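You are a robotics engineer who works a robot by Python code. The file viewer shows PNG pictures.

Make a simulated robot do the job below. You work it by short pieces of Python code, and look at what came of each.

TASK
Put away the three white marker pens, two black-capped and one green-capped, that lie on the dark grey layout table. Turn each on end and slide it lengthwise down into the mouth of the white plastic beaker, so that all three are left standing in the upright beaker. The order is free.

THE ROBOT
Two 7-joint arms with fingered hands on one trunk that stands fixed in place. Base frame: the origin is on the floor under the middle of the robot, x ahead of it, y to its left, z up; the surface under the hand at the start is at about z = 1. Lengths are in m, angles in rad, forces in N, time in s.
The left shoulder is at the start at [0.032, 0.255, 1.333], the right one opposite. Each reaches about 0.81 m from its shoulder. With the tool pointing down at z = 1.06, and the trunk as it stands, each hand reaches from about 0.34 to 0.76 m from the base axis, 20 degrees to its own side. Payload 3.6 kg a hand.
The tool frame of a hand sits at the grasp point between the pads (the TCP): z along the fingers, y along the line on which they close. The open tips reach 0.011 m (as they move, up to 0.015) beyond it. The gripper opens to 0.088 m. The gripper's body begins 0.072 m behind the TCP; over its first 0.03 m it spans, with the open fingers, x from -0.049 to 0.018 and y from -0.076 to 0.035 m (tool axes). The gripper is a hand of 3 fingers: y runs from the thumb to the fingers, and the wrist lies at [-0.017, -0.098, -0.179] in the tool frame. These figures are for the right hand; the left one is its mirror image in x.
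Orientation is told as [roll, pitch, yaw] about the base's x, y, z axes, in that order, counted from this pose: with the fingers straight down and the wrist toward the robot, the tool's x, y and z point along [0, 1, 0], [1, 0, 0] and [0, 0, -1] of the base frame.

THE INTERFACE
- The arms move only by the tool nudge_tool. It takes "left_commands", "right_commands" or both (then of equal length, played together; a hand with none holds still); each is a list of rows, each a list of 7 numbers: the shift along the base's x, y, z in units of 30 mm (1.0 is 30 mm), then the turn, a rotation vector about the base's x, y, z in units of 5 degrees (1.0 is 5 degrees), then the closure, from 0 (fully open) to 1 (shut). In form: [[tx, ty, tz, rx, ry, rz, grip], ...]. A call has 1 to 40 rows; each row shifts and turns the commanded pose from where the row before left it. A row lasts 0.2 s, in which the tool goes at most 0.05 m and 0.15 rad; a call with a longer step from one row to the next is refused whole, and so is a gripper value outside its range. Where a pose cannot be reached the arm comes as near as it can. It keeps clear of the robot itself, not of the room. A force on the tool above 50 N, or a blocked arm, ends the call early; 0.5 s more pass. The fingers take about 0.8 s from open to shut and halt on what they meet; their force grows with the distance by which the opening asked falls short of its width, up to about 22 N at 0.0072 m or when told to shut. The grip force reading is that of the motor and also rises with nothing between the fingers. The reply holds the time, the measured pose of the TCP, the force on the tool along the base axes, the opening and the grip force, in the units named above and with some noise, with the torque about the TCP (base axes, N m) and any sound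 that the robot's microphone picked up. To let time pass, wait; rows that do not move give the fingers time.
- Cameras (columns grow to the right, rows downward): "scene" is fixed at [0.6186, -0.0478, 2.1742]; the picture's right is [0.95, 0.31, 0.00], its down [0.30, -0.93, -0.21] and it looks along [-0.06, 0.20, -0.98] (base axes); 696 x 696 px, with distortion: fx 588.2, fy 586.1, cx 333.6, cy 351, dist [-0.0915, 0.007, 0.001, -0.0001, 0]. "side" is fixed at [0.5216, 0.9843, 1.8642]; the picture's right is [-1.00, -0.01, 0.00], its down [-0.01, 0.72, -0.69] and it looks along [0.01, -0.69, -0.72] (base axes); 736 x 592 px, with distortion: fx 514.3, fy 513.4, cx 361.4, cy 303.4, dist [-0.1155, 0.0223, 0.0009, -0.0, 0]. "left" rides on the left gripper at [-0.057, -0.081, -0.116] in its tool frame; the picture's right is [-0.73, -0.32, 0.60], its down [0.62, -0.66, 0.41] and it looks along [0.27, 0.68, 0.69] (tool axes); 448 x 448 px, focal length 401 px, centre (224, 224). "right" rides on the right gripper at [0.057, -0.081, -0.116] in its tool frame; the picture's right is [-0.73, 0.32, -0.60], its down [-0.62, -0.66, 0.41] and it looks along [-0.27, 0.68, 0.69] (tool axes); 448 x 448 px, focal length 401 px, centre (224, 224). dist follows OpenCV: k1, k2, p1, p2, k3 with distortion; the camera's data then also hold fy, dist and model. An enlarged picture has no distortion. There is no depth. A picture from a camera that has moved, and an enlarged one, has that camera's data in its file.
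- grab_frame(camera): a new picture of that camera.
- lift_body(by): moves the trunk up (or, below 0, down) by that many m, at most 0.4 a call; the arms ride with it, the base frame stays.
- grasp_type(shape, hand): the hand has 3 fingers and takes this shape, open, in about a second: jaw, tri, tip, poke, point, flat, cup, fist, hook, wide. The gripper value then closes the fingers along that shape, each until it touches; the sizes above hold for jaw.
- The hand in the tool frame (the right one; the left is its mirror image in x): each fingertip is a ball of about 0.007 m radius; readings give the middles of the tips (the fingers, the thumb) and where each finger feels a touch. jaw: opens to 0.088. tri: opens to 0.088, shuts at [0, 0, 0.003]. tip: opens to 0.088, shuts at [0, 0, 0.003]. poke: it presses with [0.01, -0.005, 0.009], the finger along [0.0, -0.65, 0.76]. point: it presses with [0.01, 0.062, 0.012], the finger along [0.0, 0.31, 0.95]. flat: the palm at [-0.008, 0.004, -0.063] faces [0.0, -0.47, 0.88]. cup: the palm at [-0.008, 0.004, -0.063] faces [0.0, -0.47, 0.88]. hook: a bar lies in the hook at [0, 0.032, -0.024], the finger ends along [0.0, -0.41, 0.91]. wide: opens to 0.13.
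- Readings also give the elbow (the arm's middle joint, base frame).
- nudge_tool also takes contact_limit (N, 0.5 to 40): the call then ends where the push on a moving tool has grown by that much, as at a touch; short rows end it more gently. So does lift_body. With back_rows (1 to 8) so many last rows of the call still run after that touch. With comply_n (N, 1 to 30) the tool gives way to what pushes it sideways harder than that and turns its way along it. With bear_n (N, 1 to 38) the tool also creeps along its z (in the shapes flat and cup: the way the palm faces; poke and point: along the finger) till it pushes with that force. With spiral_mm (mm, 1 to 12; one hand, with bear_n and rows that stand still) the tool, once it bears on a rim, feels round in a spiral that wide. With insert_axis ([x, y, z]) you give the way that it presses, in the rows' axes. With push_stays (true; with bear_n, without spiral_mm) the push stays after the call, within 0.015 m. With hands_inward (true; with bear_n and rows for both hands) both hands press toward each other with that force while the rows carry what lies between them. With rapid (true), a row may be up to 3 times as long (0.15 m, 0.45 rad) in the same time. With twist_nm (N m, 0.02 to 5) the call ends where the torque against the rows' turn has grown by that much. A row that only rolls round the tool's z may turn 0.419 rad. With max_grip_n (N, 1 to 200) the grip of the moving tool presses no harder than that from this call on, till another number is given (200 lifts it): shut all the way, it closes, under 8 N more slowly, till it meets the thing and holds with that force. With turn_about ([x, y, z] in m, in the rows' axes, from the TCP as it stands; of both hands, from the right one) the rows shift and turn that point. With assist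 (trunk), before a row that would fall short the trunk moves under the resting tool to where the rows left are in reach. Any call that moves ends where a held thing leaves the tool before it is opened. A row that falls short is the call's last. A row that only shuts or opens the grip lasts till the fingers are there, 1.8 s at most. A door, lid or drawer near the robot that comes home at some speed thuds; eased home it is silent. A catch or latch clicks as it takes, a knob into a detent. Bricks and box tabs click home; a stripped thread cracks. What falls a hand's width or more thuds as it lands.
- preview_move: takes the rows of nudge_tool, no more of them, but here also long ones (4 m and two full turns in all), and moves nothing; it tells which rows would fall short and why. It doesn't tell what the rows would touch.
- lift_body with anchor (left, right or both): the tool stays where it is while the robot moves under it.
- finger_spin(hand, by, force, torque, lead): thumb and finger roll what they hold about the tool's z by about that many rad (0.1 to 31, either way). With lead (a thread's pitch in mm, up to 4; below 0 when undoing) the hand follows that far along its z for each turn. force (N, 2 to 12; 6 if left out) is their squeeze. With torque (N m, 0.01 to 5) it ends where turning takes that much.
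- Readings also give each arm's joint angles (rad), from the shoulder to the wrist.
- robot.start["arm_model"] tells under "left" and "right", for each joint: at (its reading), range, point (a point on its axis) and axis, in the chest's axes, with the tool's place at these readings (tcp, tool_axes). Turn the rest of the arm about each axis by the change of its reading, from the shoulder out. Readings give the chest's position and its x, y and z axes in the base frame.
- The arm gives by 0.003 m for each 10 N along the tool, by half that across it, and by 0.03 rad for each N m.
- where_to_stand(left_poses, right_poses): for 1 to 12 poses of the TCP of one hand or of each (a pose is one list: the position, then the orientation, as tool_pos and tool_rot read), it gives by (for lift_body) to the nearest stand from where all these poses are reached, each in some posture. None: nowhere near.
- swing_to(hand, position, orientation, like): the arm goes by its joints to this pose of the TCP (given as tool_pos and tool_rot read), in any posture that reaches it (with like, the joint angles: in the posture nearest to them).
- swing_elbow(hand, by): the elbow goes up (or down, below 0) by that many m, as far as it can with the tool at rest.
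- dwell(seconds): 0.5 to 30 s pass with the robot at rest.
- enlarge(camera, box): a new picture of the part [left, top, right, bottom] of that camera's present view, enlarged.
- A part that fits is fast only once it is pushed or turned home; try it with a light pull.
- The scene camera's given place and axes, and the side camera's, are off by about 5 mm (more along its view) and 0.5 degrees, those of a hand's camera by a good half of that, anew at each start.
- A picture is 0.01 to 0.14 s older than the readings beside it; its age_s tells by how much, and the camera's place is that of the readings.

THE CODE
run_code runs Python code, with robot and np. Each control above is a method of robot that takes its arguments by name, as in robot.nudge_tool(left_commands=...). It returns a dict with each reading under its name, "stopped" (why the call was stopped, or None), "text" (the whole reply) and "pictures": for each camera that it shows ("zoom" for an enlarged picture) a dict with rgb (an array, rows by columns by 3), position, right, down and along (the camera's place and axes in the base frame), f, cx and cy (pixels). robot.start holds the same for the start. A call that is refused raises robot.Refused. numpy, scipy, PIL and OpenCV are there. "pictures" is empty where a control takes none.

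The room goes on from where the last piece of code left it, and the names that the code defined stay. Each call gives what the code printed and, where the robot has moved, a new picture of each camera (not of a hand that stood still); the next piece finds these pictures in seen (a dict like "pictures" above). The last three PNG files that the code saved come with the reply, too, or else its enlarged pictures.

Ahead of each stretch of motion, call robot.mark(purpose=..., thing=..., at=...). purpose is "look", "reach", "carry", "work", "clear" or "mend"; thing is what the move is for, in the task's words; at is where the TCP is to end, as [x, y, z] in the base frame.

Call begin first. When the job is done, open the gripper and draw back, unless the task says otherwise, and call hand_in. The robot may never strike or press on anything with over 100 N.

Request:
begin()

```text
The code runs in /workdir/runs/start0.
clock: 0.0
left_tool_pos: [0.4475, 0.3211, 1.389]
left_tool_rot: [0.002, 0.001, -0.001]
left_contact_force: [-0.4, -0.3, 0.1]
left_moment: [0.0, 0.01, -0.01]
left_width: 0.0879
left_grip_force: 0.1
left_shape: jaw
left_fingertips: [[-0.01, 0.0507, 0.0029], [0.0101, 0.0507, 0.0035], [0.0, -0.0509, 0.0011]]
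left_joint angles: [1.55, 0.899, -0.63, 1.881, 1.253, -2.014, 0.709]
left_elbow: [0.2404, 0.4885, 1.345]
right_tool_pos: [0.5296, -0.0532, 1.3954]
right_tool_rot: [0.001, 0.002, -0.001]
right_contact_force: [0.6, -0.2, -0.5]
right_moment: [-0.01, 0.0, 0.01]
right_width: 0.0876
right_grip_force: 0.0
right_shape: jaw
right_fingertips: [[0.0093, 0.0506, 0.003], [-0.0103, 0.0503, 0.0034], [0.0001, -0.0505, 0.0013]]
right_joint angles: [1.951, 0.257, -1.265, 1.386, -1.899, 1.731, -2.082]
right_elbow: [0.3199, -0.3077, 1.4468]
trunk travel left (down, up): [-0.475, 0.282]
chest position: [0.0157, 0.0008, 1.3329]
chest axes: [[0.9994, -0.0002, -0.0341], [0.0002, 1.0, -0.0008], [0.0341, 0.0008, 0.9994]]
at 0 s; pictures: scene, right, left, side
```

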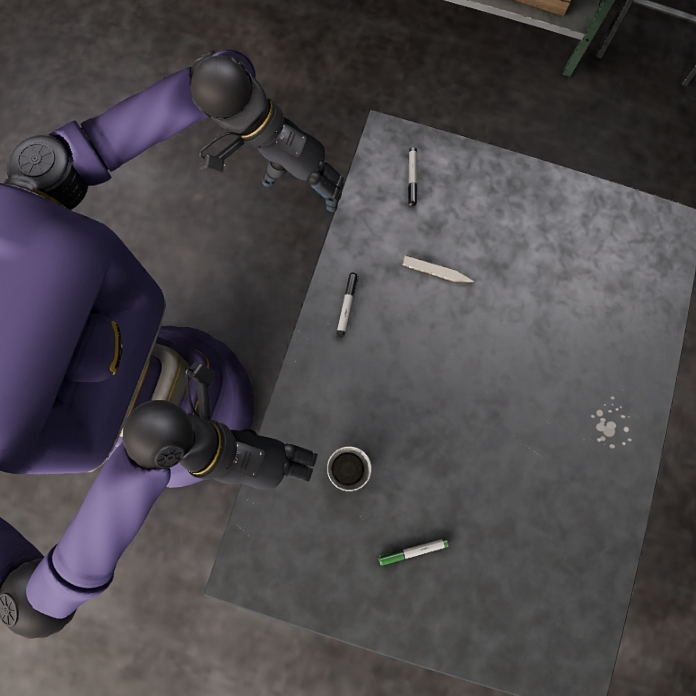

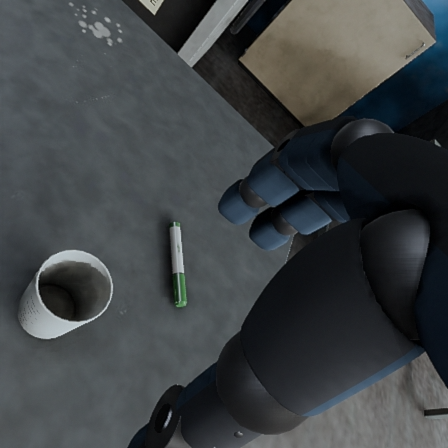

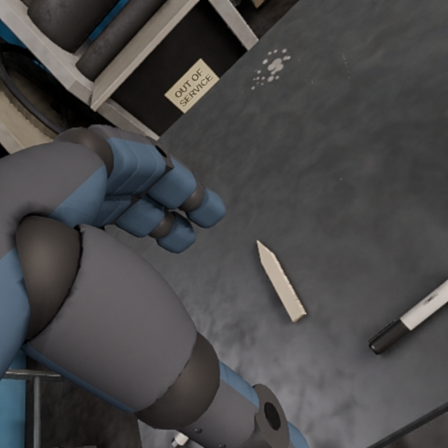

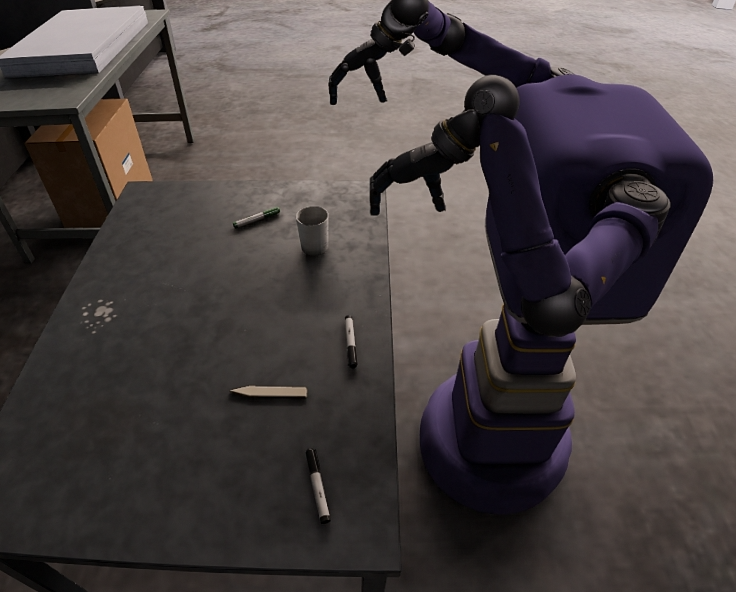

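```python
import json
print(robot.start.keys())
for k,v in robot.start.items():
    if k not in('pictures','text'): print(k,v)
for c,p in robot.start['pictures'].items():
    print(c,{k:(v if k!='rgb' else v.shape) for k,v in p.items()})
Z={}
Z['s_beaker']=robot.enlarge(camera='scene',box=[300,420,400,520])
Z['d_beaker']=robot.enlarge(camera='side',box=[265,185,365,285])
Z['r_beaker']=robot.enlarge(camera='right',box=[0,200,200,400])
for k,z in Z.items():
    print(k,{kk:(v if kk!='rgb' else v.shape) for kk,v in z['pictures']['zoom'].items()})
```

```text
dict_keys(['stopped', 'text', 'clock', 'left_tool_pos', 'left_tool_rot', 'left_contact_force', 'left_moment', 'left_width', 'left_grip_force', 'left_shape', 'left_fingertips', 'left_joint angles', 'left_elbow', 'right_tool_pos', 'right_tool_rot', 'right_contact_force', 'right_moment', 'right_width', 'right_grip_force', 'right_shape', 'right_fingertips', 'right_joint angles', 'right_elbow', 'trunk travel left (down, up)', 'chest position', 'chest axes', 'pictures', 'arm_model'])
stopped None
clock 0.0
left_tool_pos [0.4475, 0.3211, 1.389]
left_tool_rot [0.002, 0.001, -0.001]
left_contact_force [-0.4, -0.3, 0.1]
left_moment [0.0, 0.01, -0.01]
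left_width 0.0879
left_grip_force 0.1
left_shape jaw
left_fingertips [[-0.01, 0.0507, 0.0029], [0.0101, 0.0507, 0.0035], [0.0, -0.0509, 0.0011]]
left_joint angles [1.55, 0.899, -0.63, 1.881, 1.253, -2.014, 0.709]
left_elbow [0.2404, 0.4885, 1.345]
right_tool_pos [0.5296, -0.0532, 1.3954]
right_tool_rot [0.001, 0.002, -0.001]
right_contact_force [0.6, -0.2, -0.5]
right_moment [-0.01, 0.0, 0.01]
right_width 0.0876
right_grip_force 0.0
right_shape jaw
right_fingertips [[0.0093, 0.0506, 0.003], [-0.0103, 0.0503, 0.0034], [0.0001, -0.0505, 0.0013]]
right_joint angles [1.951, 0.257, -1.265, 1.386, -1.899, 1.731, -2.082]
right_elbow [0.3199, -0.3077, 1.4468]
trunk travel left (down, up) [-0.475, 0.282]
chest position [0.0157, 0.0008, 1.3329]
chest axes [[0.9994, -0.0002, -0.0341], [0.0002, 1.0, -0.0008], [0.0341, 0.0008, 0.9994]]
arm_model {'left': {'at': [1.55003, 0.89954, -0.62937, 1.88234, 1.25245, -2.01394, 0.7093], 'range': [[-1.15192, 2.96706], [-0.40143, 2.56563], [-2.56563, 2.56563], [0.03491, 2.51327], [-2.86234, 2.86234], [-2.00713, 2.00713], [-3.00197, 3.00197]], 'point': [[0.016, 0.1855, 0.0009], [0.016, 0.2535, 0.001], [0.0742, 0.3268, 0.0], [0.2239, 0.4871, 0.021], [0.2695, 0.4513, 0.0983], [0.3208, 0.3359, 0.248], [0.3555, 0.3359, 0.2053]], 'axis': [[0.0, -1.0, -0.0008], [0.0179, -0.0008, 0.9998], [-0.6219, -0.7831, 0.0105], [0.6224, -0.5023, -0.6003], [-0.2619, 0.5891, -0.7644], [-0.5058, -0.7584, -0.4112], [-0.6303, -0.0007, 0.7764]], 'slides': [False, False, False, False, False, False, False], 'tcp': [0.4251, 0.3193, 0.0727], 'tool_axes': [[0.0002, 1.0, 0.001], [0.9993, -0.0002, 0.0361], [0.0361, 0.001, -0.9993]]}, 'right': {'at': [1.9518, 0.25604, -1.26624, 1.38649, -1.89962, 1.73172, -2.08183], 'range': [[-1.15192, 2.96706], [-0.40143, 2.56563], [-2.56563, 2.56563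], [0.03491, 2.51327], [-2.86234, 2.86234], [-2.00713, 2.00713], [-3.00197, 3.00197]], 'point': [[0.016, -0.1877, 0.0006], [0.016, -0.2557, 0.0005], [0.1, -0.2794, 0.0344], [0.2991, -0.3079, 0.1243], [0.3495, -0.2408, 0.1723], [0.4032, -0.0722, 0.2564], [0.4378, -0.0722, 0.2137]], 'axis': [[0.0, -1.0, -0.0008], [0.3746, 0.0008, -0.9272], [0.897, -0.2535, 0.3622], [-0.4278, -0.2909, 0.8558], [0.274, 0.8605, 0.4295], [-0.6771, 0.4897, -0.5493], [0.6302, 0.0006, -0.7764]], 'slides': [False, False, False, False, False, False, False], 'tcp': [0.5074, -0.0554, 0.0811], 'tool_axes': [[0.0001, 1.0, 0.0009], [0.9993, -0.0002, 0.0361], [0.0361, 0.0009, -0.9993]]}}
scene {'position': array([ 0.6186, -0.0478,  2.1742]), 'right': array([0.9523, 0.3053, 0.    ]), 'down': array([ 0.2987, -0.9316, -0.2073]), 'along': array([-0.0633,  0.1974, -0.9783]), 'f': 588.2, 'cx': 333.6, 'cy': 351.0, 'fy': 586.1, 'dist': array([-0.0915,  0.007 ,  0.001 , -0.0001,  0.    ]), 'model': 'radial', 'age_s': 0.09, 'rgb': (696, 696, 3)}
right {'position': array([0.4494, 0.0027, 1.5111]), 'right': array([ 0.3185, -0.7338,  0.6001]), 'down': array([-0.6647, -0.6242, -0.4105]), 'along': array([ 0.6758, -0.2681, -0.6866]), 'f': 400.6, 'cx': 224.0, 'cy': 224.0, 'age_s': 0.042, 'rgb': (448, 448, 3)}
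left {'position': array([0.3675, 0.2654, 1.5056]), 'right': array([-0.319 , -0.7354, -0.5979]), 'down': array([-0.6653,  0.623 , -0.4114]), 'along': array([ 0.675 ,  0.2665, -0.6879]), 'f': 400.6, 'cx': 224.0, 'cy': 224.0, 'age_s': 0.048, 'rgb': (448, 448, 3)}
side {'position': array([0.5216, 0.9843, 1.8642]), 'right': array([-1.    , -0.0074,  0.    ]), 'down': array([-0.0054,  0.7246, -0.6891]), 'along': array([ 0.0051, -0.6891, -0.7246]), 'f': 514.3, 'cx': 361.4, 'cy': 303.4, 'fy': 513.4, 'dist': array([-0.1155,  0.0223,  0.0009, -0.    ,  0.    ]), 'model': 'radial', 'age_s': 0.085, 'rgb': (592, 736, 3)}
s_beaker {'position': array([ 0.6186, -0.0478,  2.1742]), 'right': array([0.9523, 0.3053, 0.    ]), 'down': array([ 0.2987, -0.9316, -0.2073]), 'along': array([-0.0633,  0.1974, -0.9783]), 'f': 4029.3, 'cx': 234.6, 'cy': -475.2, 'age_s': 0.09, 'rgb': (696, 696, 3)}
d_beaker {'position': array([0.5216, 0.9843, 1.8642]), 'right': array([-1.    , -0.0074,  0.    ]), 'down': array([-0.0054,  0.7246, -0.6891]), 'along': array([ 0.0051, -0.6891, -0.7246]), 'f': 2983.4, 'cx': 640.1, 'cy': 695.6, 'age_s': 0.085, 'rgb': (589, 736, 3)}
r_beaker {'position': array([0.4494, 0.0027, 1.5111]), 'right': array([ 0.3185, -0.7338,  0.6001]), 'down': array([-0.6647, -0.6242, -0.4105]), 'along': array([ 0.6758, -0.2681, -0.6866]), 'f': 897.3, 'cx': 501.8, 'cy': 53.8, 'age_s': 0.042, 'rgb': (448, 448, 3)}
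at 0 s; pictures: 002_zoom.png, 003_zoom.png, 004_zoom.png
```

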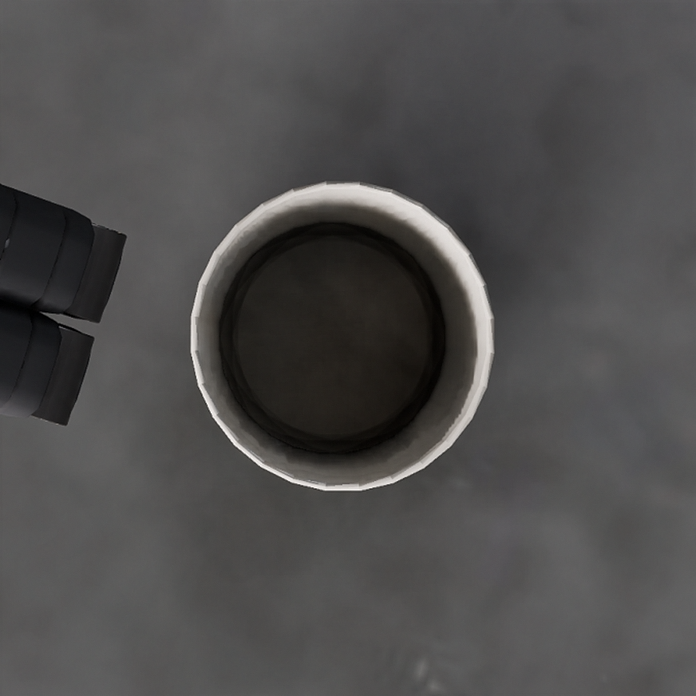

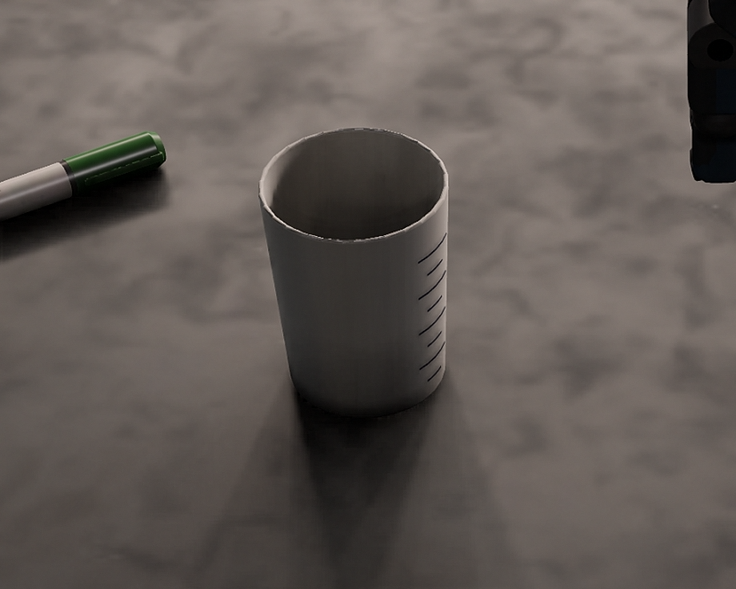

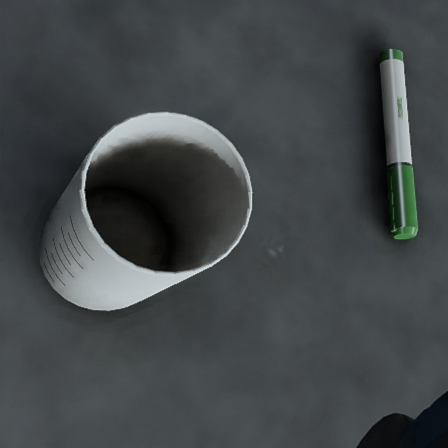

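```python
Z['s_g']=robot.enlarge(camera='scene',box=[364,502,464,602])
Z['s_b1']=robot.enlarge(camera='scene',box=[297,254,397,354])
Z['s_b2']=robot.enlarge(camera='scene',box=[363,127,463,227])
```

```text
at 0 s; pictures: 005_zoom.png, 006_zoom.png, 007_zoom.png
```

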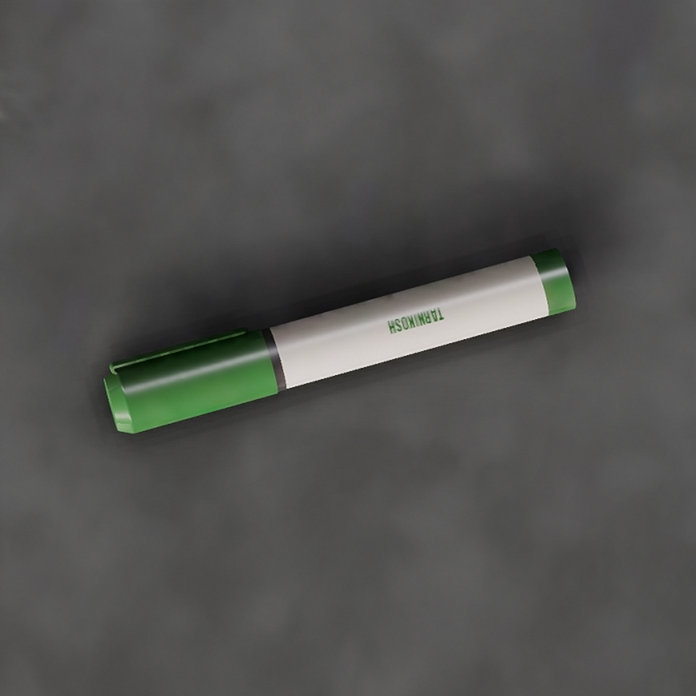

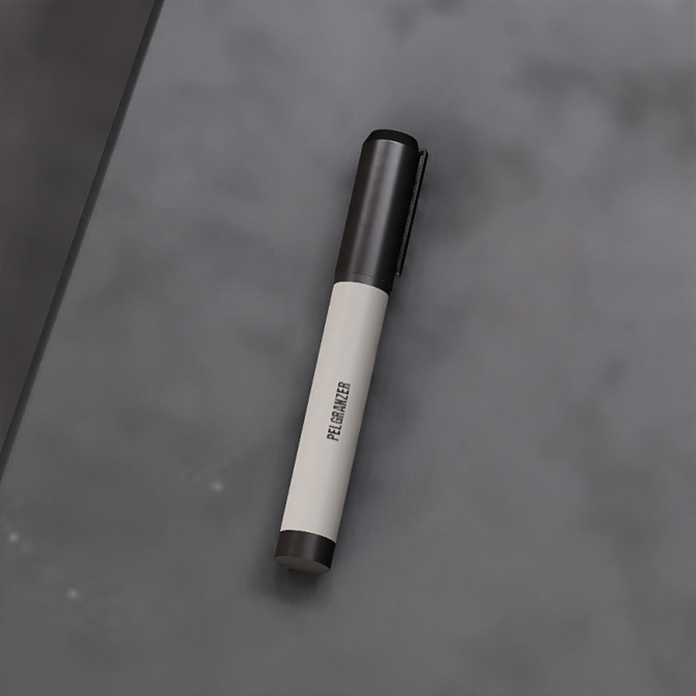

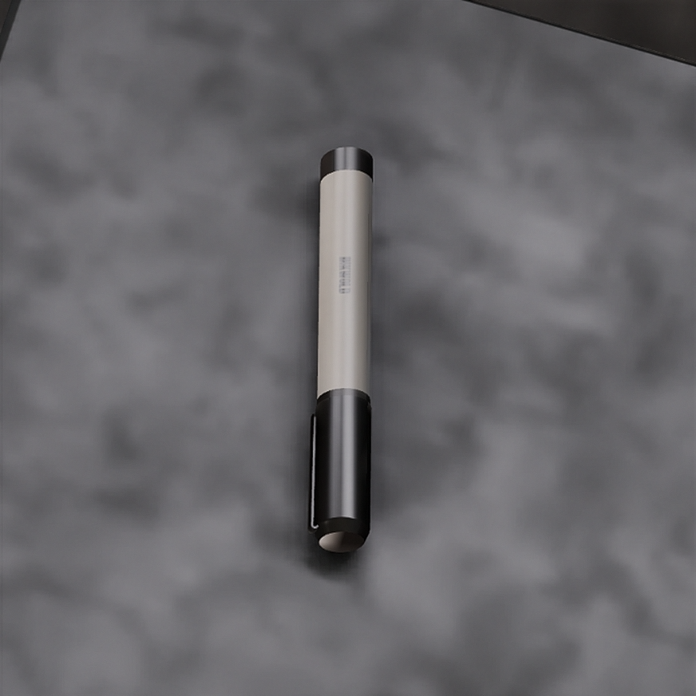

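```python
Z['d_g']=robot.enlarge(camera='side',box=[205,175,305,255])
Z['d_b1']=robot.enlarge(camera='side',box=[300,300,400,380])
Z['d_b2']=robot.enlarge(camera='side',box=[260,438,380,534])
```

```text
at 0 s; pictures: 008_zoom.png, 009_zoom.png, 010_zoom.png
```

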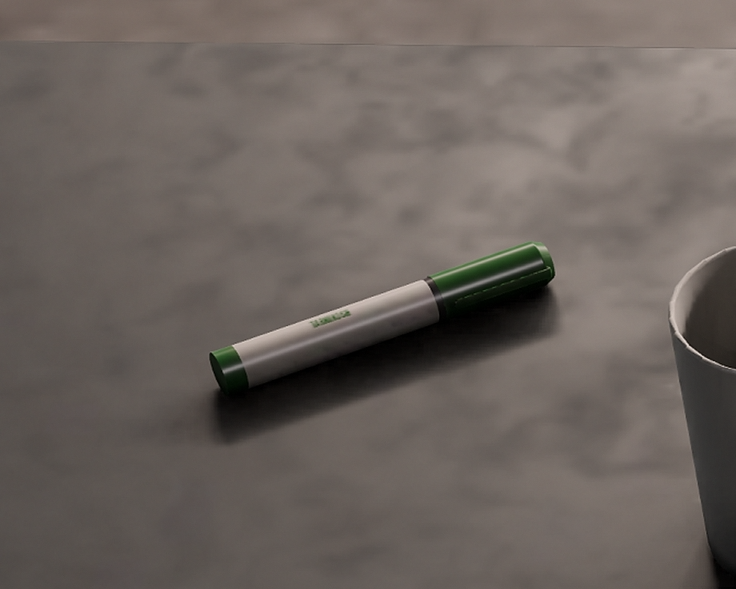

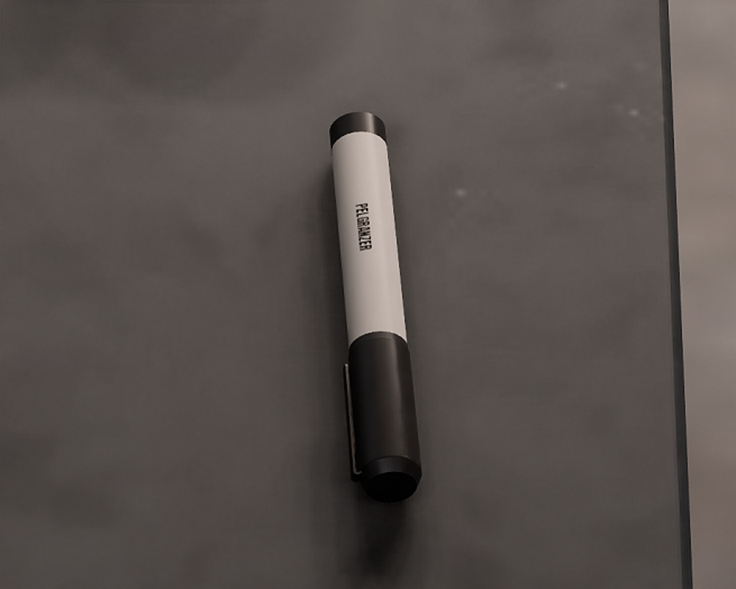

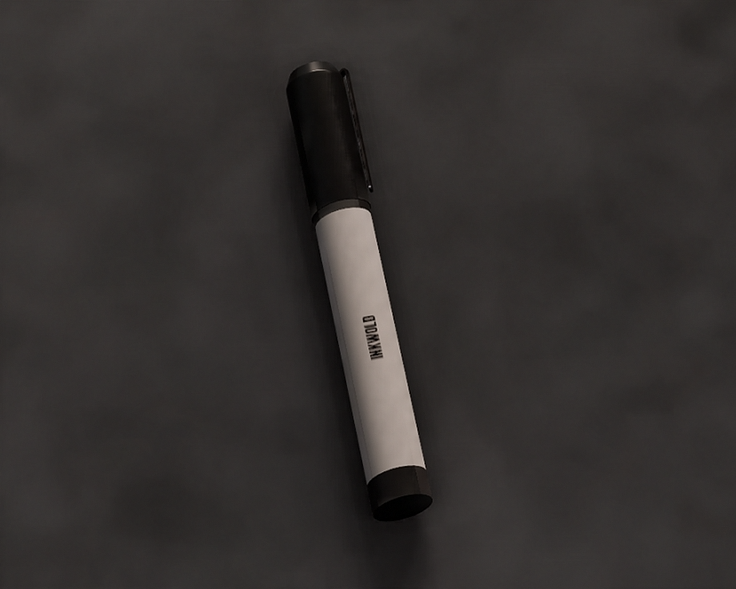

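```python
import cv2
from scipy.spatial.transform import Rotation as Rot
def cam(z): 
    return z['pictures']['zoom'] if 'pictures' in z else z
def ray(c,u,v):
    c=cam(c)
    if 'dist' in c:
        K=np.array([[c['f'],0,c['cx']],[0,c['fy'],c['cy']],[0,0,1]])
        x,y=cv2.undistortPoints(np.array([[[u,v]]],float),K,np.array(c['dist']))[0,0]
    else:
        x,y=(u-c['cx'])/c['f'],(v-c['cy'])/c['f']
    d=np.array(c['along'])+x*np.array(c['right'])+y*np.array(c['down'])
    return np.array(c['position']),d/np.linalg.norm(d)
def proj(c,P):
    c=cam(c); q=np.array(P)-c['position']
    x,y,z=q@c['right'],q@c['down'],q@c['along']
    if 'dist' in c:
        K=np.array([[c['f'],0,c['cx']],[0,c['fy'],c['cy']],[0,0,1]])
        return cv2.projectPoints(np.array([[x,y,z]]),np.zeros(3),np.zeros(3),K,np.array(c['dist']))[0][0,0]
    return np.array([c['cx']+c['f']*x/z,c['cy']+c['f']*y/z])
def tri(*rs):
    A=np.zeros((3,3));b=np.zeros(3)
    for o,d in rs:
        M=np.eye(3)-np.outer(d,d);A+=M;b+=M@o
    p=np.linalg.solve(A,b)
    return p,[round(float(np.linalg.norm(np.cross(p-o,d))),4) for o,d in rs]
def onz(r,z):
    o,d=r; return o+d*(z-o[2])/d[2]
np.set_printoptions(precision=4,suppress=True)
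obs={
'g_cap':[('s_g',111,404),('d_g',546,262),('r_beaker',405,234)],
'g_end':[('s_g',567,279),('d_g',219,373),('r_beaker',391,54)],
'b1_cap':[('s_b1',393,138),('d_b1',391,486)],
'b1_end':[('s_b1',302,563),('d_b1',357,127)],
'b2_cap':[('s_b2',341,542),('d_b2',313,74)],
'b2_end':[('s_b2',346,158),('d_b2',402,507)],
'rim':[('s_beaker',342.5,336),('d_beaker',354,184),('r_beaker',166,192)],
}
for k,o in obs.items():
    rs=[ray(Z[a],u,v) for a,u,v in o]
    print(k,tri(*rs), tri(*rs[:2]))
    if len(rs)>2: print('    ',tri(rs[0],rs[2]),tri(rs[1],rs[2]))
```

```text
g_cap (array([ 0.7534, -0.1794,  1.0162]), [0.0048, 0.0055, 0.0051]) (array([ 0.754 , -0.1748,  1.0198]), [0.004, 0.004])
     (array([ 0.7479, -0.1779,  1.0237]), [0.0035, 0.0035]) (array([ 0.7588, -0.1882,  1.008 ]), [0.0026, 0.0026])
g_end (array([ 0.867 , -0.1085,  1.0156]), [0.0054, 0.0058, 0.0054]) (array([ 0.8667, -0.1032,  1.0208]), [0.0041, 0.0041])
     (array([ 0.8616, -0.108 ,  1.0198]), [0.0042, 0.0042]) (array([ 0.8731, -0.1158,  1.0088]), [0.0029, 0.0029])
b1_cap (array([0.5381, 0.3552, 1.0172]), [0.0051, 0.0051]) (array([0.5381, 0.3552, 1.0172]), [0.0051, 0.0051])
b1_end (array([0.5513, 0.222 , 1.0183]), [0.0046, 0.0046]) (array([0.5513, 0.222 , 1.0183]), [0.0046, 0.0046])
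b2_cap (array([0.6122, 0.5445, 1.0169]), [0.0055, 0.0055]) (array([0.6122, 0.5445, 1.0169]), [0.0055, 0.0055])
b2_end (array([0.5769, 0.6743, 1.0173]), [0.0061, 0.0061]) (array([0.5769, 0.6743, 1.0173]), [0.0061, 0.0061])
rim (array([ 0.6437, -0.0321,  1.1039]), [0.0036, 0.0057, 0.0049]) (array([ 0.6453, -0.0286,  1.1085]), [0.0033, 0.0033])
     (array([ 0.6413, -0.0319,  1.1011]), [0.0032, 0.0032]) (array([ 0.6458, -0.0362,  1.1   ]), [0.0044, 0.0044])
at 0 s; pictures: none, as the robot has not moved
```

```python
Z['d_L']=robot.enlarge(camera='side',box=[350,115,490,227])
Z['d_R']=robot.enlarge(camera='side',box=[305,5,435,109])
Z['s_R']=robot.enlarge(camera='scene',box=[200,400,340,540])
R0=np.array([[0,1,0],[1,0,0],[0,0,-1.]]).T
def Rof(rpy): return Rot.from_euler('xyz',rpy).as_matrix()@R0
def rpyof(R): return Rot.from_matrix(R@R0.T).as_euler('xyz')
S=robot.start
for h,zs in (('left',['d_L']),('right',['d_R','s_R'])):
    R=Rof(S[h+'_tool_rot']);p=np.array(S[h+'_tool_pos'])
    for t in S[h+'_fingertips']:
        P=p+R@np.array(t)
        print(h,P,[proj(Z[z],P) for z in zs])
```

```text
left [0.4982 0.3111 1.386 ] [array([155.8323, 469.1808])]
left [0.4982 0.3312 1.3855] [array([156.8187, 509.3191])]
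left [0.3966 0.3212 1.388 ] [array([485.5236, 484.7543])]
right [ 0.5802 -0.0439  1.3923] [array([192.6301, 550.7299]), array([529.8354, 308.4462])]
right [ 0.5799 -0.0635  1.3919] [array([195.4582, 529.8357]), array([505.7041, 379.2169])]
right [ 0.4791 -0.053   1.3942] [array([447.3864, 536.6593]), array([162.5085, 224.3831])]
at 0 s; pictures: 011_zoom.png, 012_zoom.png, 013_zoom.png
```

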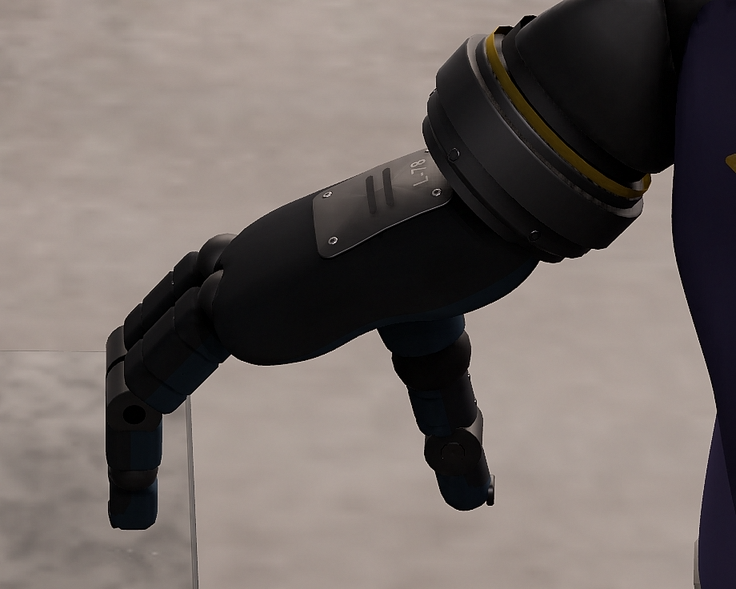

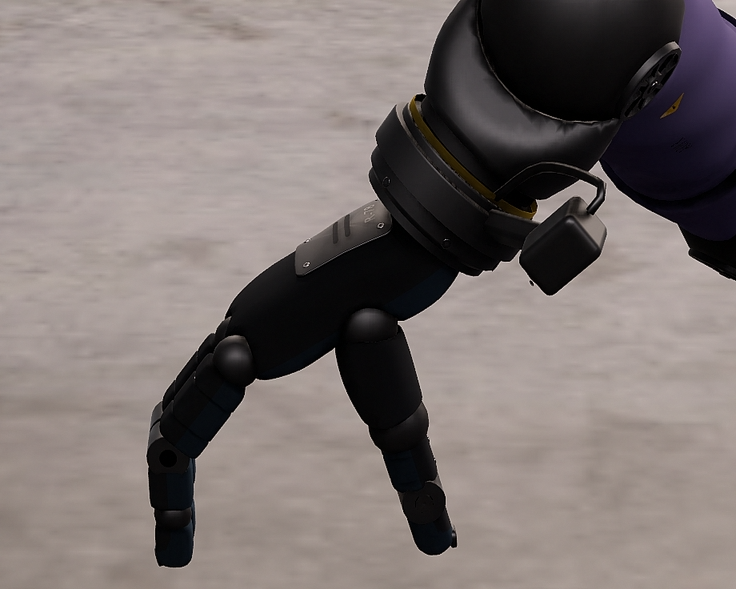

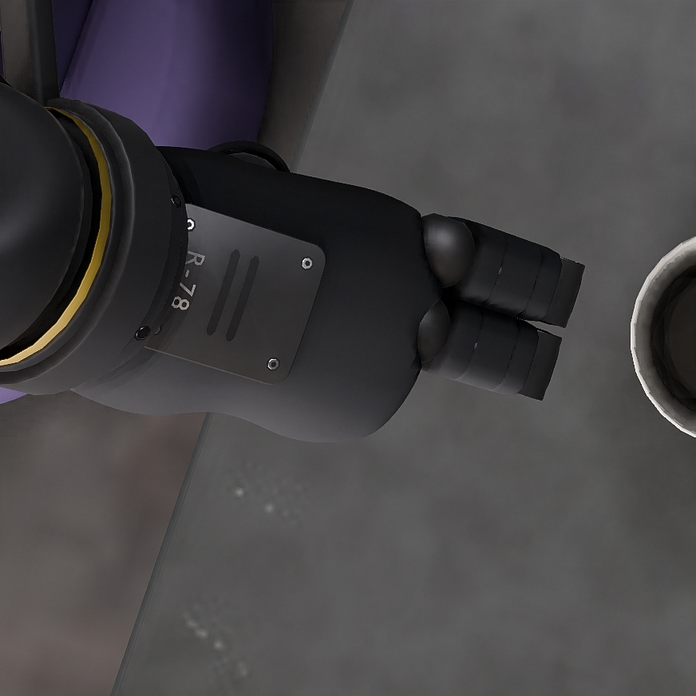

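```python
from PIL import Image, ImageDraw
Z['s_sp']=robot.enlarge(camera='scene',box=[560,372,660,472])
Z['d_sp']=robot.enlarge(camera='side',box=[50,275,150,355])
Z['l_sp']=robot.enlarge(camera='left',box=[225,22,315,112])
Z['r_sp']=robot.enlarge(camera='right',box=[52,0,142,90])
Z['l_b1']=robot.enlarge(camera='left',box=[248,200,448,400])
Z['s_st']=robot.enlarge(camera='scene',box=[388,220,488,320])
Z['d_st']=robot.enlarge(camera='side',box=[218,352,318,432])
def mos(keys,name,cols=2):
    ims=[Image.fromarray(cam(Z[k])['rgb']) for k in keys]
    W=max(i.width for i in ims);H=max(i.height for i in ims)
    M=Image.new('RGB',(W*cols,H*((len(ims)+cols-1)//cols)))
    for n,i in enumerate(ims): M.paste(i,((n%cols)*W,(n//cols)*H))
    M.save(name); print(W,H)
mos(['s_sp','d_sp'],'a.png');mos(['l_sp','r_sp','l_b1'],'b.png',3);mos(['s_st','d_st'],'c.png')
```

```text
736 696
448 448
736 696
at 0 s; pictures: a.png, b.png, c.png
```

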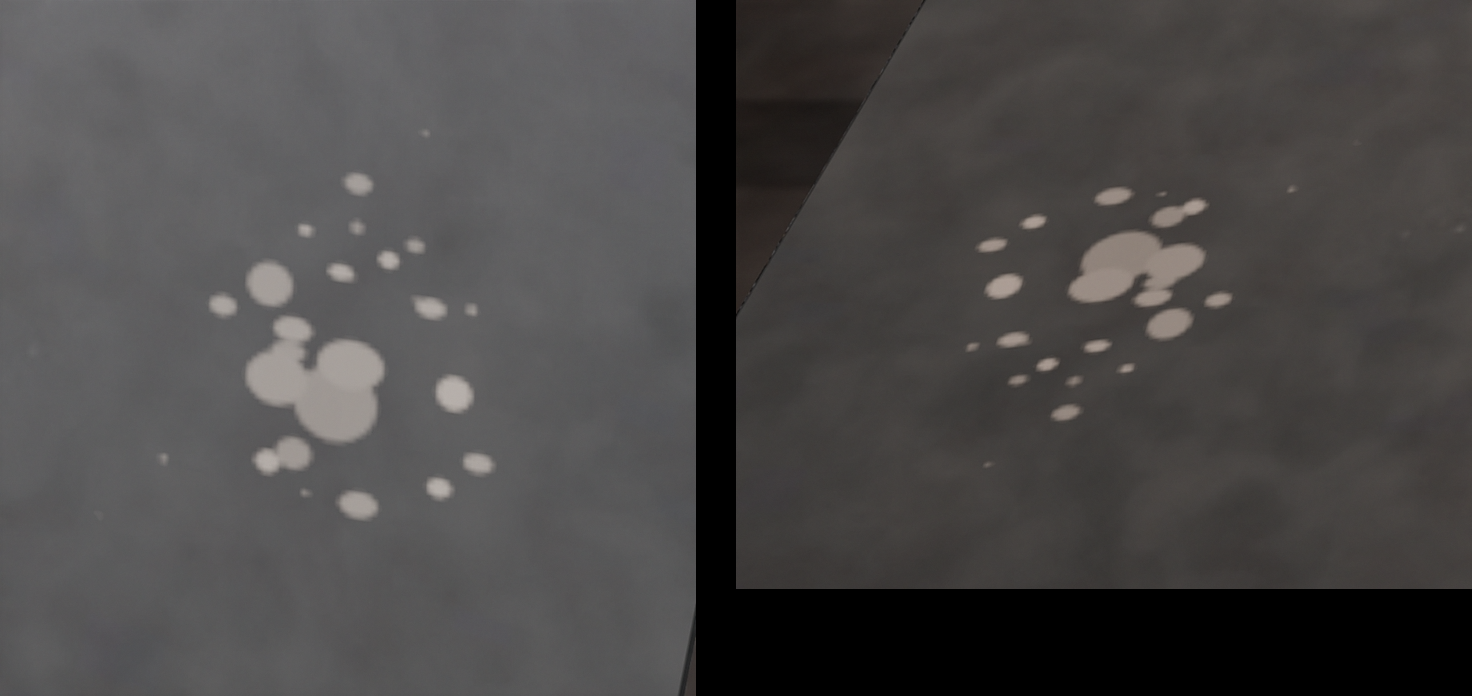

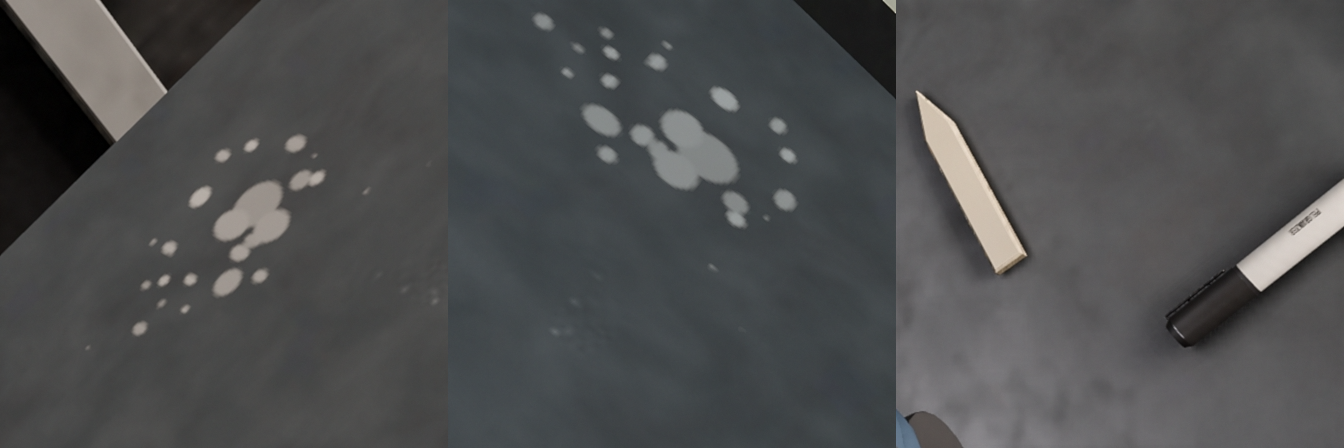

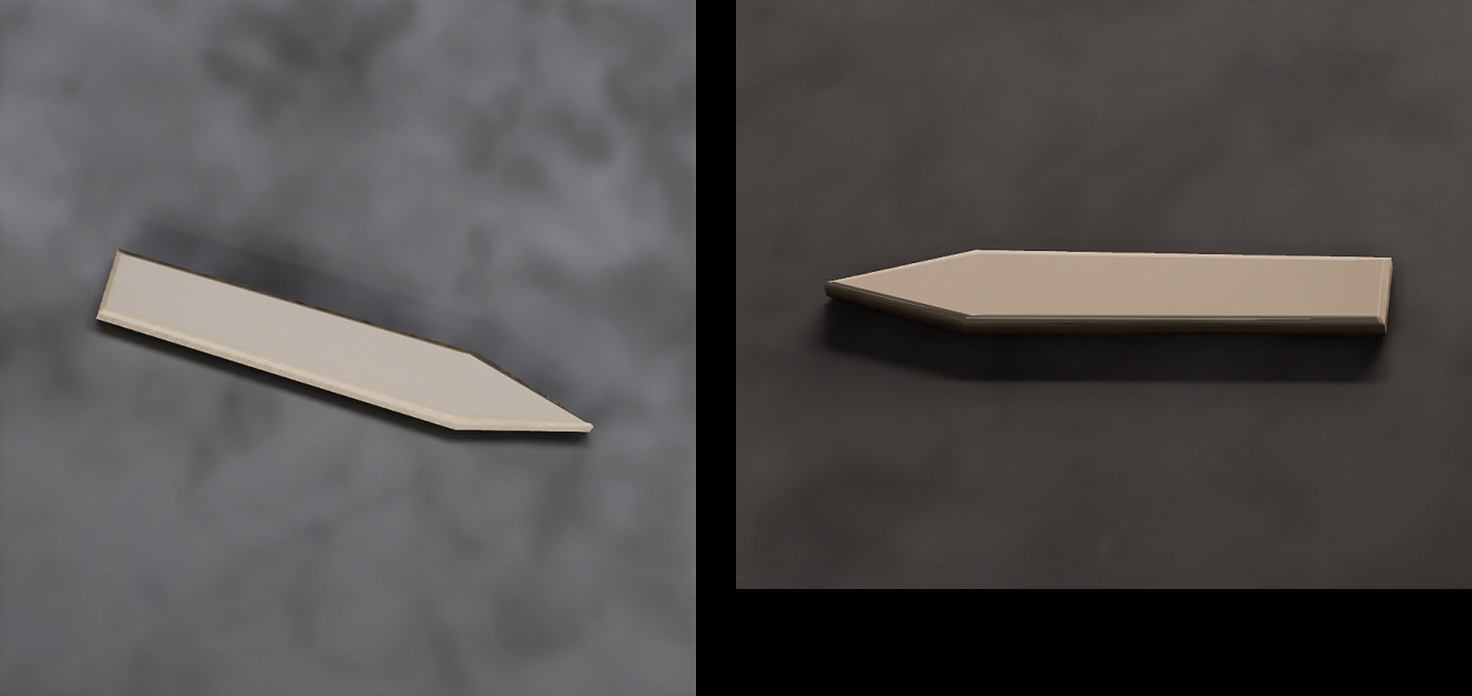

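```python
from scipy.optimize import least_squares
obs.update({
'sp1':[('s_sp',358,183.5),('d_sp',1066.5-736,412.5),('l_sp',139.5,328.5),('r_sp',543.5-448,21.5)],
'sp2':[('s_sp',454,393.5),('d_sp',1004-736,286),('l_sp',200.5,196.5),('r_sp',724.5-448,98.5)],
'sp3':[('s_sp',358,505),('d_sp',1113.5-736,196),('l_sp',295.5,143.5),('r_sp',784.5-448,200)],
'sp4':[('s_sp',222.5,305),('d_sp',1218-736,299.5),('l_sp',260,276),('r_sp',607.5-448,154.5)],
'st_tip':[('s_st',591,427),('d_st',827-736,288),('l_b1',917-896,92)],
})
obs['b1_cap']=[('s_b1',393,138),('d_b1',391,486),('l_b1',1176-896,335)]
fixed={'Lf':(np.array([0.4982,0.3312,1.3855]),[('d_L',133,510)]),
'Lt':(np.array([0.3966,0.3212,1.388]),[('d_L',463,488)]),
'Rf':(np.array([0.5802,-0.0439,1.3923]),[('d_R',174,550)]),
'Rt':(np.array([0.4791,-0.053,1.3942]),[('d_R',431,537)])}
names=list(obs)
cams='sdlr'
def corr(c,d):
    c=dict(cam(c)); Rr=Rot.from_rotvec(d[3:]).as_matrix()
    c['position']=np.array(c['position'])+d[:3]
    for k in('right','down','along'): c[k]=Rr@np.array(c[k])
    return c
def res(x):
    D={c:x[6*i:6*i+6] for i,c in enumerate(cams)}
    zt=x[24];P=x[25:].reshape(-1,3);r=[]
    for n,p in zip(names,P):
        for a,u,v in obs[n]:
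            c=corr(Z[a],D[a[0]]); dist=np.linalg.norm(p-c['position'])
            r+=list((proj(c,p)-[u,v])/c['f']*dist/(0.0005 if n.startswith('sp') else 0.001))
        if n.startswith('sp'): r.append((p[2]-zt)/0.0003)
        if n[-3:] in('cap','end'): r.append((p[2]-zt-0.0095)/0.001)
    for n,(p,o) in fixed.items():
        for a,u,v in o:
            c=corr(Z[a],D[a[0]]); dist=np.linalg.norm(p-c['position'])
            r+=list((proj(c,p)-[u,v])/c['f']*dist/0.0015)
    for c in cams:
        s=1 if c in 'sd' else 0.6
        r+=list(D[c][:3]/(0.005*s))+list(D[c][3:]/(np.radians(0.4)*s))
    return np.array(r)
x0=np.r_[np.zeros(24),1.0,np.concatenate([tri(*[ray(Z[a],u,v) for a,u,v in obs[n]])[0] for n in names])]
sol=least_squares(res,x0,x_scale=0.01)
x=sol.x;cov=np.linalg.inv(sol.jac.T@sol.jac);sd=np.sqrt(np.diag(cov))
print('cost',sol.cost,len(sol.fun),'zt',x[24],sd[24])
DC={c:x[6*i:6*i+6] for i,c in enumerate(cams)}
for c in cams: print(c,DC[c][:3],np.degrees(DC[c][3:]))
PT={n:p for n,p in zip(names,x[25:].reshape(-1,3))}
for n,s in zip(names,sd[25:].reshape(-1,3)): print(n,PT[n],s)
for k in('g','b1','b2'):
    d=PT[k+'_end']-PT[k+'_cap'];print(k,np.linalg.norm(d),np.degrees(np.arctan2(d[1],d[0])))
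```

```text
cost 7.3445260557661 116 zt 1.0056460179023112 0.0029766715335243204
s [-0.0041 -0.0019  0.0035] [-0.0859 -0.1374 -0.2886]
d [-0.0038 -0.0017 -0.0017] [-0.0367  0.3877 -0.0001]
l [-0.0005 -0.0008  0.002 ] [-0.0952 -0.1874 -0.0987]
r [ 0.0021  0.0013 -0.001 ] [0.0841 0.2462 0.132 ]
g_cap [ 0.7494 -0.1804  1.0152] [0.0017 0.0034 0.0031]
g_end [ 0.8627 -0.1094  1.0149] [0.002  0.0031 0.0031]
b1_cap [0.5336 0.353  1.0152] [0.0012 0.0021 0.003 ]
b1_end [0.5464 0.2194 1.0154] [0.0012 0.0023 0.003 ]
b2_cap [0.6083 0.5426 1.0149] [0.0015 0.0022 0.0031]
b2_end [0.5732 0.6727 1.0152] [0.0017 0.0024 0.0032]
rim [ 0.6397 -0.0325  1.1043] [0.0013 0.0026 0.0027]
sp1 [1.1169 0.2638 1.0056] [0.0029 0.0025 0.003 ]
sp2 [1.1584 0.2089 1.0057] [0.0031 0.0026 0.003 ]
sp3 [1.1372 0.1668 1.0057] [0.003  0.0026 0.003 ]
sp4 [1.0848 0.214  1.0056] [0.0028 0.0025 0.003 ]
st_tip [0.7774 0.4156 1.0108] [0.0018 0.0021 0.0031]
g 0.1337124517564255 32.06684209623331
b1 0.13414900319302603 -84.51340561872813
b2 0.13475283827694592 105.09896792396508
at 0 s; pictures: none, as the robot has not moved
```

```python
def pose(p,R): return [float(a) for a in p]+[float(a) for a in rpyof(R)]
def Rz(d): return Rot.from_euler('z',d,degrees=True).as_matrix()
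def Rx(d): return Rot.from_euler('x',d,degrees=True).as_matrix()
def Ry(d): return Rot.from_euler('y',d,degrees=True).as_matrix()
ug=(PT['g_end']-PT['g_cap']);ug/=np.linalg.norm(ug)
for h in('right','left'):
  for s in(0.025,0.067,0.11):
    for yaw in(-58,122):
        R=Rz(yaw)@R0
        r=robot.where_to_stand(**{h+'_poses':[pose(PT['g_cap']+s*ug,R)]})
        print(h,s,yaw,r['text'])
for tilt in(-45,-30,-15,15,30,45):
    R=Rz(-58)@R0@Ry(tilt)
    r=robot.where_to_stand(right_poses=[pose(PT['g_cap']+0.025*ug,R)])
    print(tilt,R[:,2],r['text'])
```

```text
right 0.025 -58 by: None
right 0.025 122 by: None
right 0.067 -58 by: None
right 0.067 122 by: None
right 0.11 -58 by: None
right 0.11 122 by: None
left 0.025 -58 by: None
left 0.025 122 by: None
left 0.067 -58 by: None
left 0.067 122 by: None
left 0.11 -58 by: None
left 0.11 122 by: None
-45 [-0.5997 -0.3747 -0.7071] by: None
-30 [-0.424 -0.265 -0.866] by: None
-15 [-0.2195 -0.1372 -0.9659] by: None
15 [ 0.2195  0.1372 -0.9659] by: None
30 [ 0.424  0.265 -0.866] by: -0.4
45 [ 0.5997  0.3747 -0.7071] by: -0.4
at 0 s; pictures: scene, side
```

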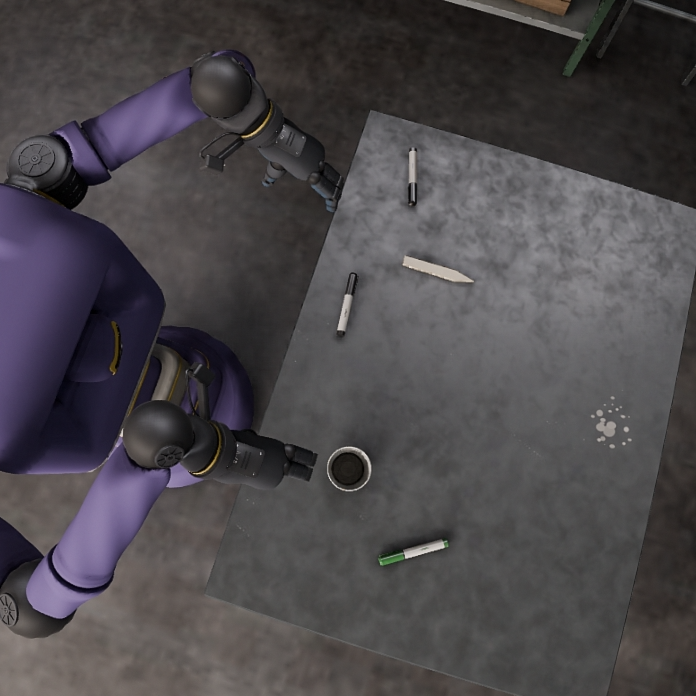

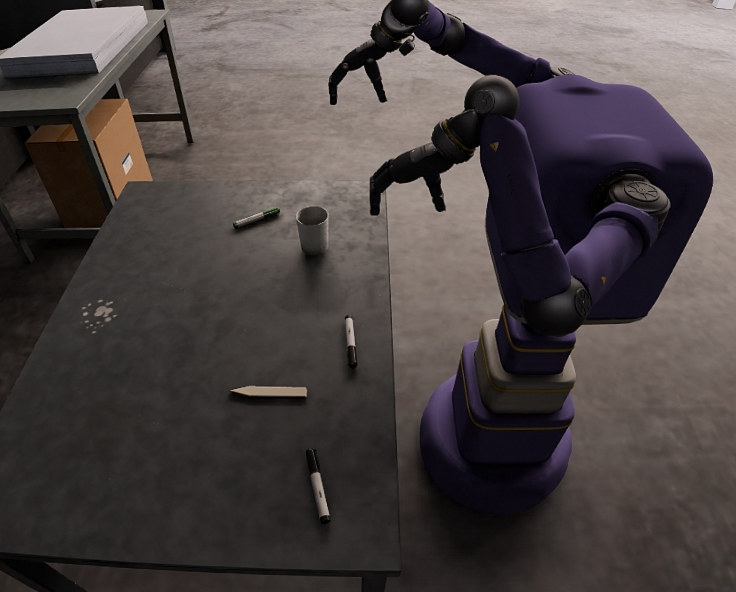

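```python
AM=S['arm_model']
def fk(h,q,chest=None):
    m=AM[h];Rr=np.eye(3);t=np.zeros(3);pts=[];axs=[]
    for i in range(7):
        p=np.array(m['point'][i]);a=np.array(m['axis'][i]);a=a/np.linalg.norm(a)
        pts.append(Rr@p+t);axs.append(Rr@a)
        Ri=Rot.from_rotvec(a*(q[i]-m['at'][i])).as_matrix()
        t=t+Rr@(p-Ri@p);Rr=Rr@Ri
    P=Rr@np.array(m['tcp'])+t;RT=Rr@np.array(m['tool_axes']).T
    cp,cR=chest if chest is not None else CH
    return cp+cR@P,cR@RT,[cp+cR@p for p in pts],[cR@a for a in axs]
CH=(np.array(S['chest position']),np.array(S['chest axes']).T)
for h in('left','right'):
    P,RT,pts,_=fk(h,S[h+'_joint angles']);print(P,S[h+'_tool_pos'],rpyof(RT),pts[3],S[h+'_elbow'],pts[1],pts[5])
    for q4 in(0.035,0.2,0.4,0.6):
        q=np.array(S[h+'_joint angles']);q[3]=q4
        _,_,pts,_=fk(h,q);print(q4,np.linalg.norm(pts[5]-pts[1]))
for z in(1.015,1.2):
  for X in np.arange(0.66,0.95,0.02):
    r=robot.where_to_stand(right_poses=[pose([X,-0.24,z],R0)])
    print(z,round(X,2),r['text'])
```

```text
[0.4432 0.32   1.3906] [0.4475, 0.3211, 1.389] [-0.0002 -0.0004 -0.0008] [0.2404 0.4878 1.3458] [0.2404, 0.4885, 1.345] [0.0318 0.2543 1.3332] [0.3453 0.3368 1.5695]
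0.035 0.6009051601582018
0.2 0.6028036379148841
0.4 0.5996166423024892
0.6 0.5904478585676463
[ 0.5257 -0.0549  1.3968] [0.5296, -0.0532, 1.3954] [ 0.0023 -0.0012 -0.0005] [ 0.3188 -0.3074  1.447 ] [0.3199, -0.3077, 1.4468] [ 0.0317 -0.2549  1.3331] [ 0.4277 -0.0719  1.5756]
0.035 0.6010002195587686
0.2 0.6029020104200005
0.4 0.5997185726169096
0.6 0.5905526995525378
1.015 0.66 by: -0.3
1.015 0.68 by: -0.3
1.015 0.7 by: -0.3
1.015 0.72 by: -0.3
1.015 0.74 by: -0.3
1.015 0.76 by: -0.3
1.015 0.78 by: None
1.015 0.8 by: None
1.015 0.82 by: None
1.015 0.84 by: None
1.015 0.86 by: None
1.015 0.88 by: None
1.015 0.9 by: None
1.015 0.92 by: None
1.015 0.94 by: None
1.2 0.66 by: 0.0
1.2 0.68 by: 0.0
1.2 0.7 by: 0.0
1.2 0.72 by: None
1.2 0.74 by: None
1.2 0.76 by: None
1.2 0.78 by: None
1.2 0.8 by: None
1.2 0.82 by: None
1.2 0.84 by: None
1.2 0.86 by: None
1.2 0.88 by: None
1.2 0.9 by: None
1.2 0.92 by: None
1.2 0.94 by: None
at 0 s; pictures: scene, side
```

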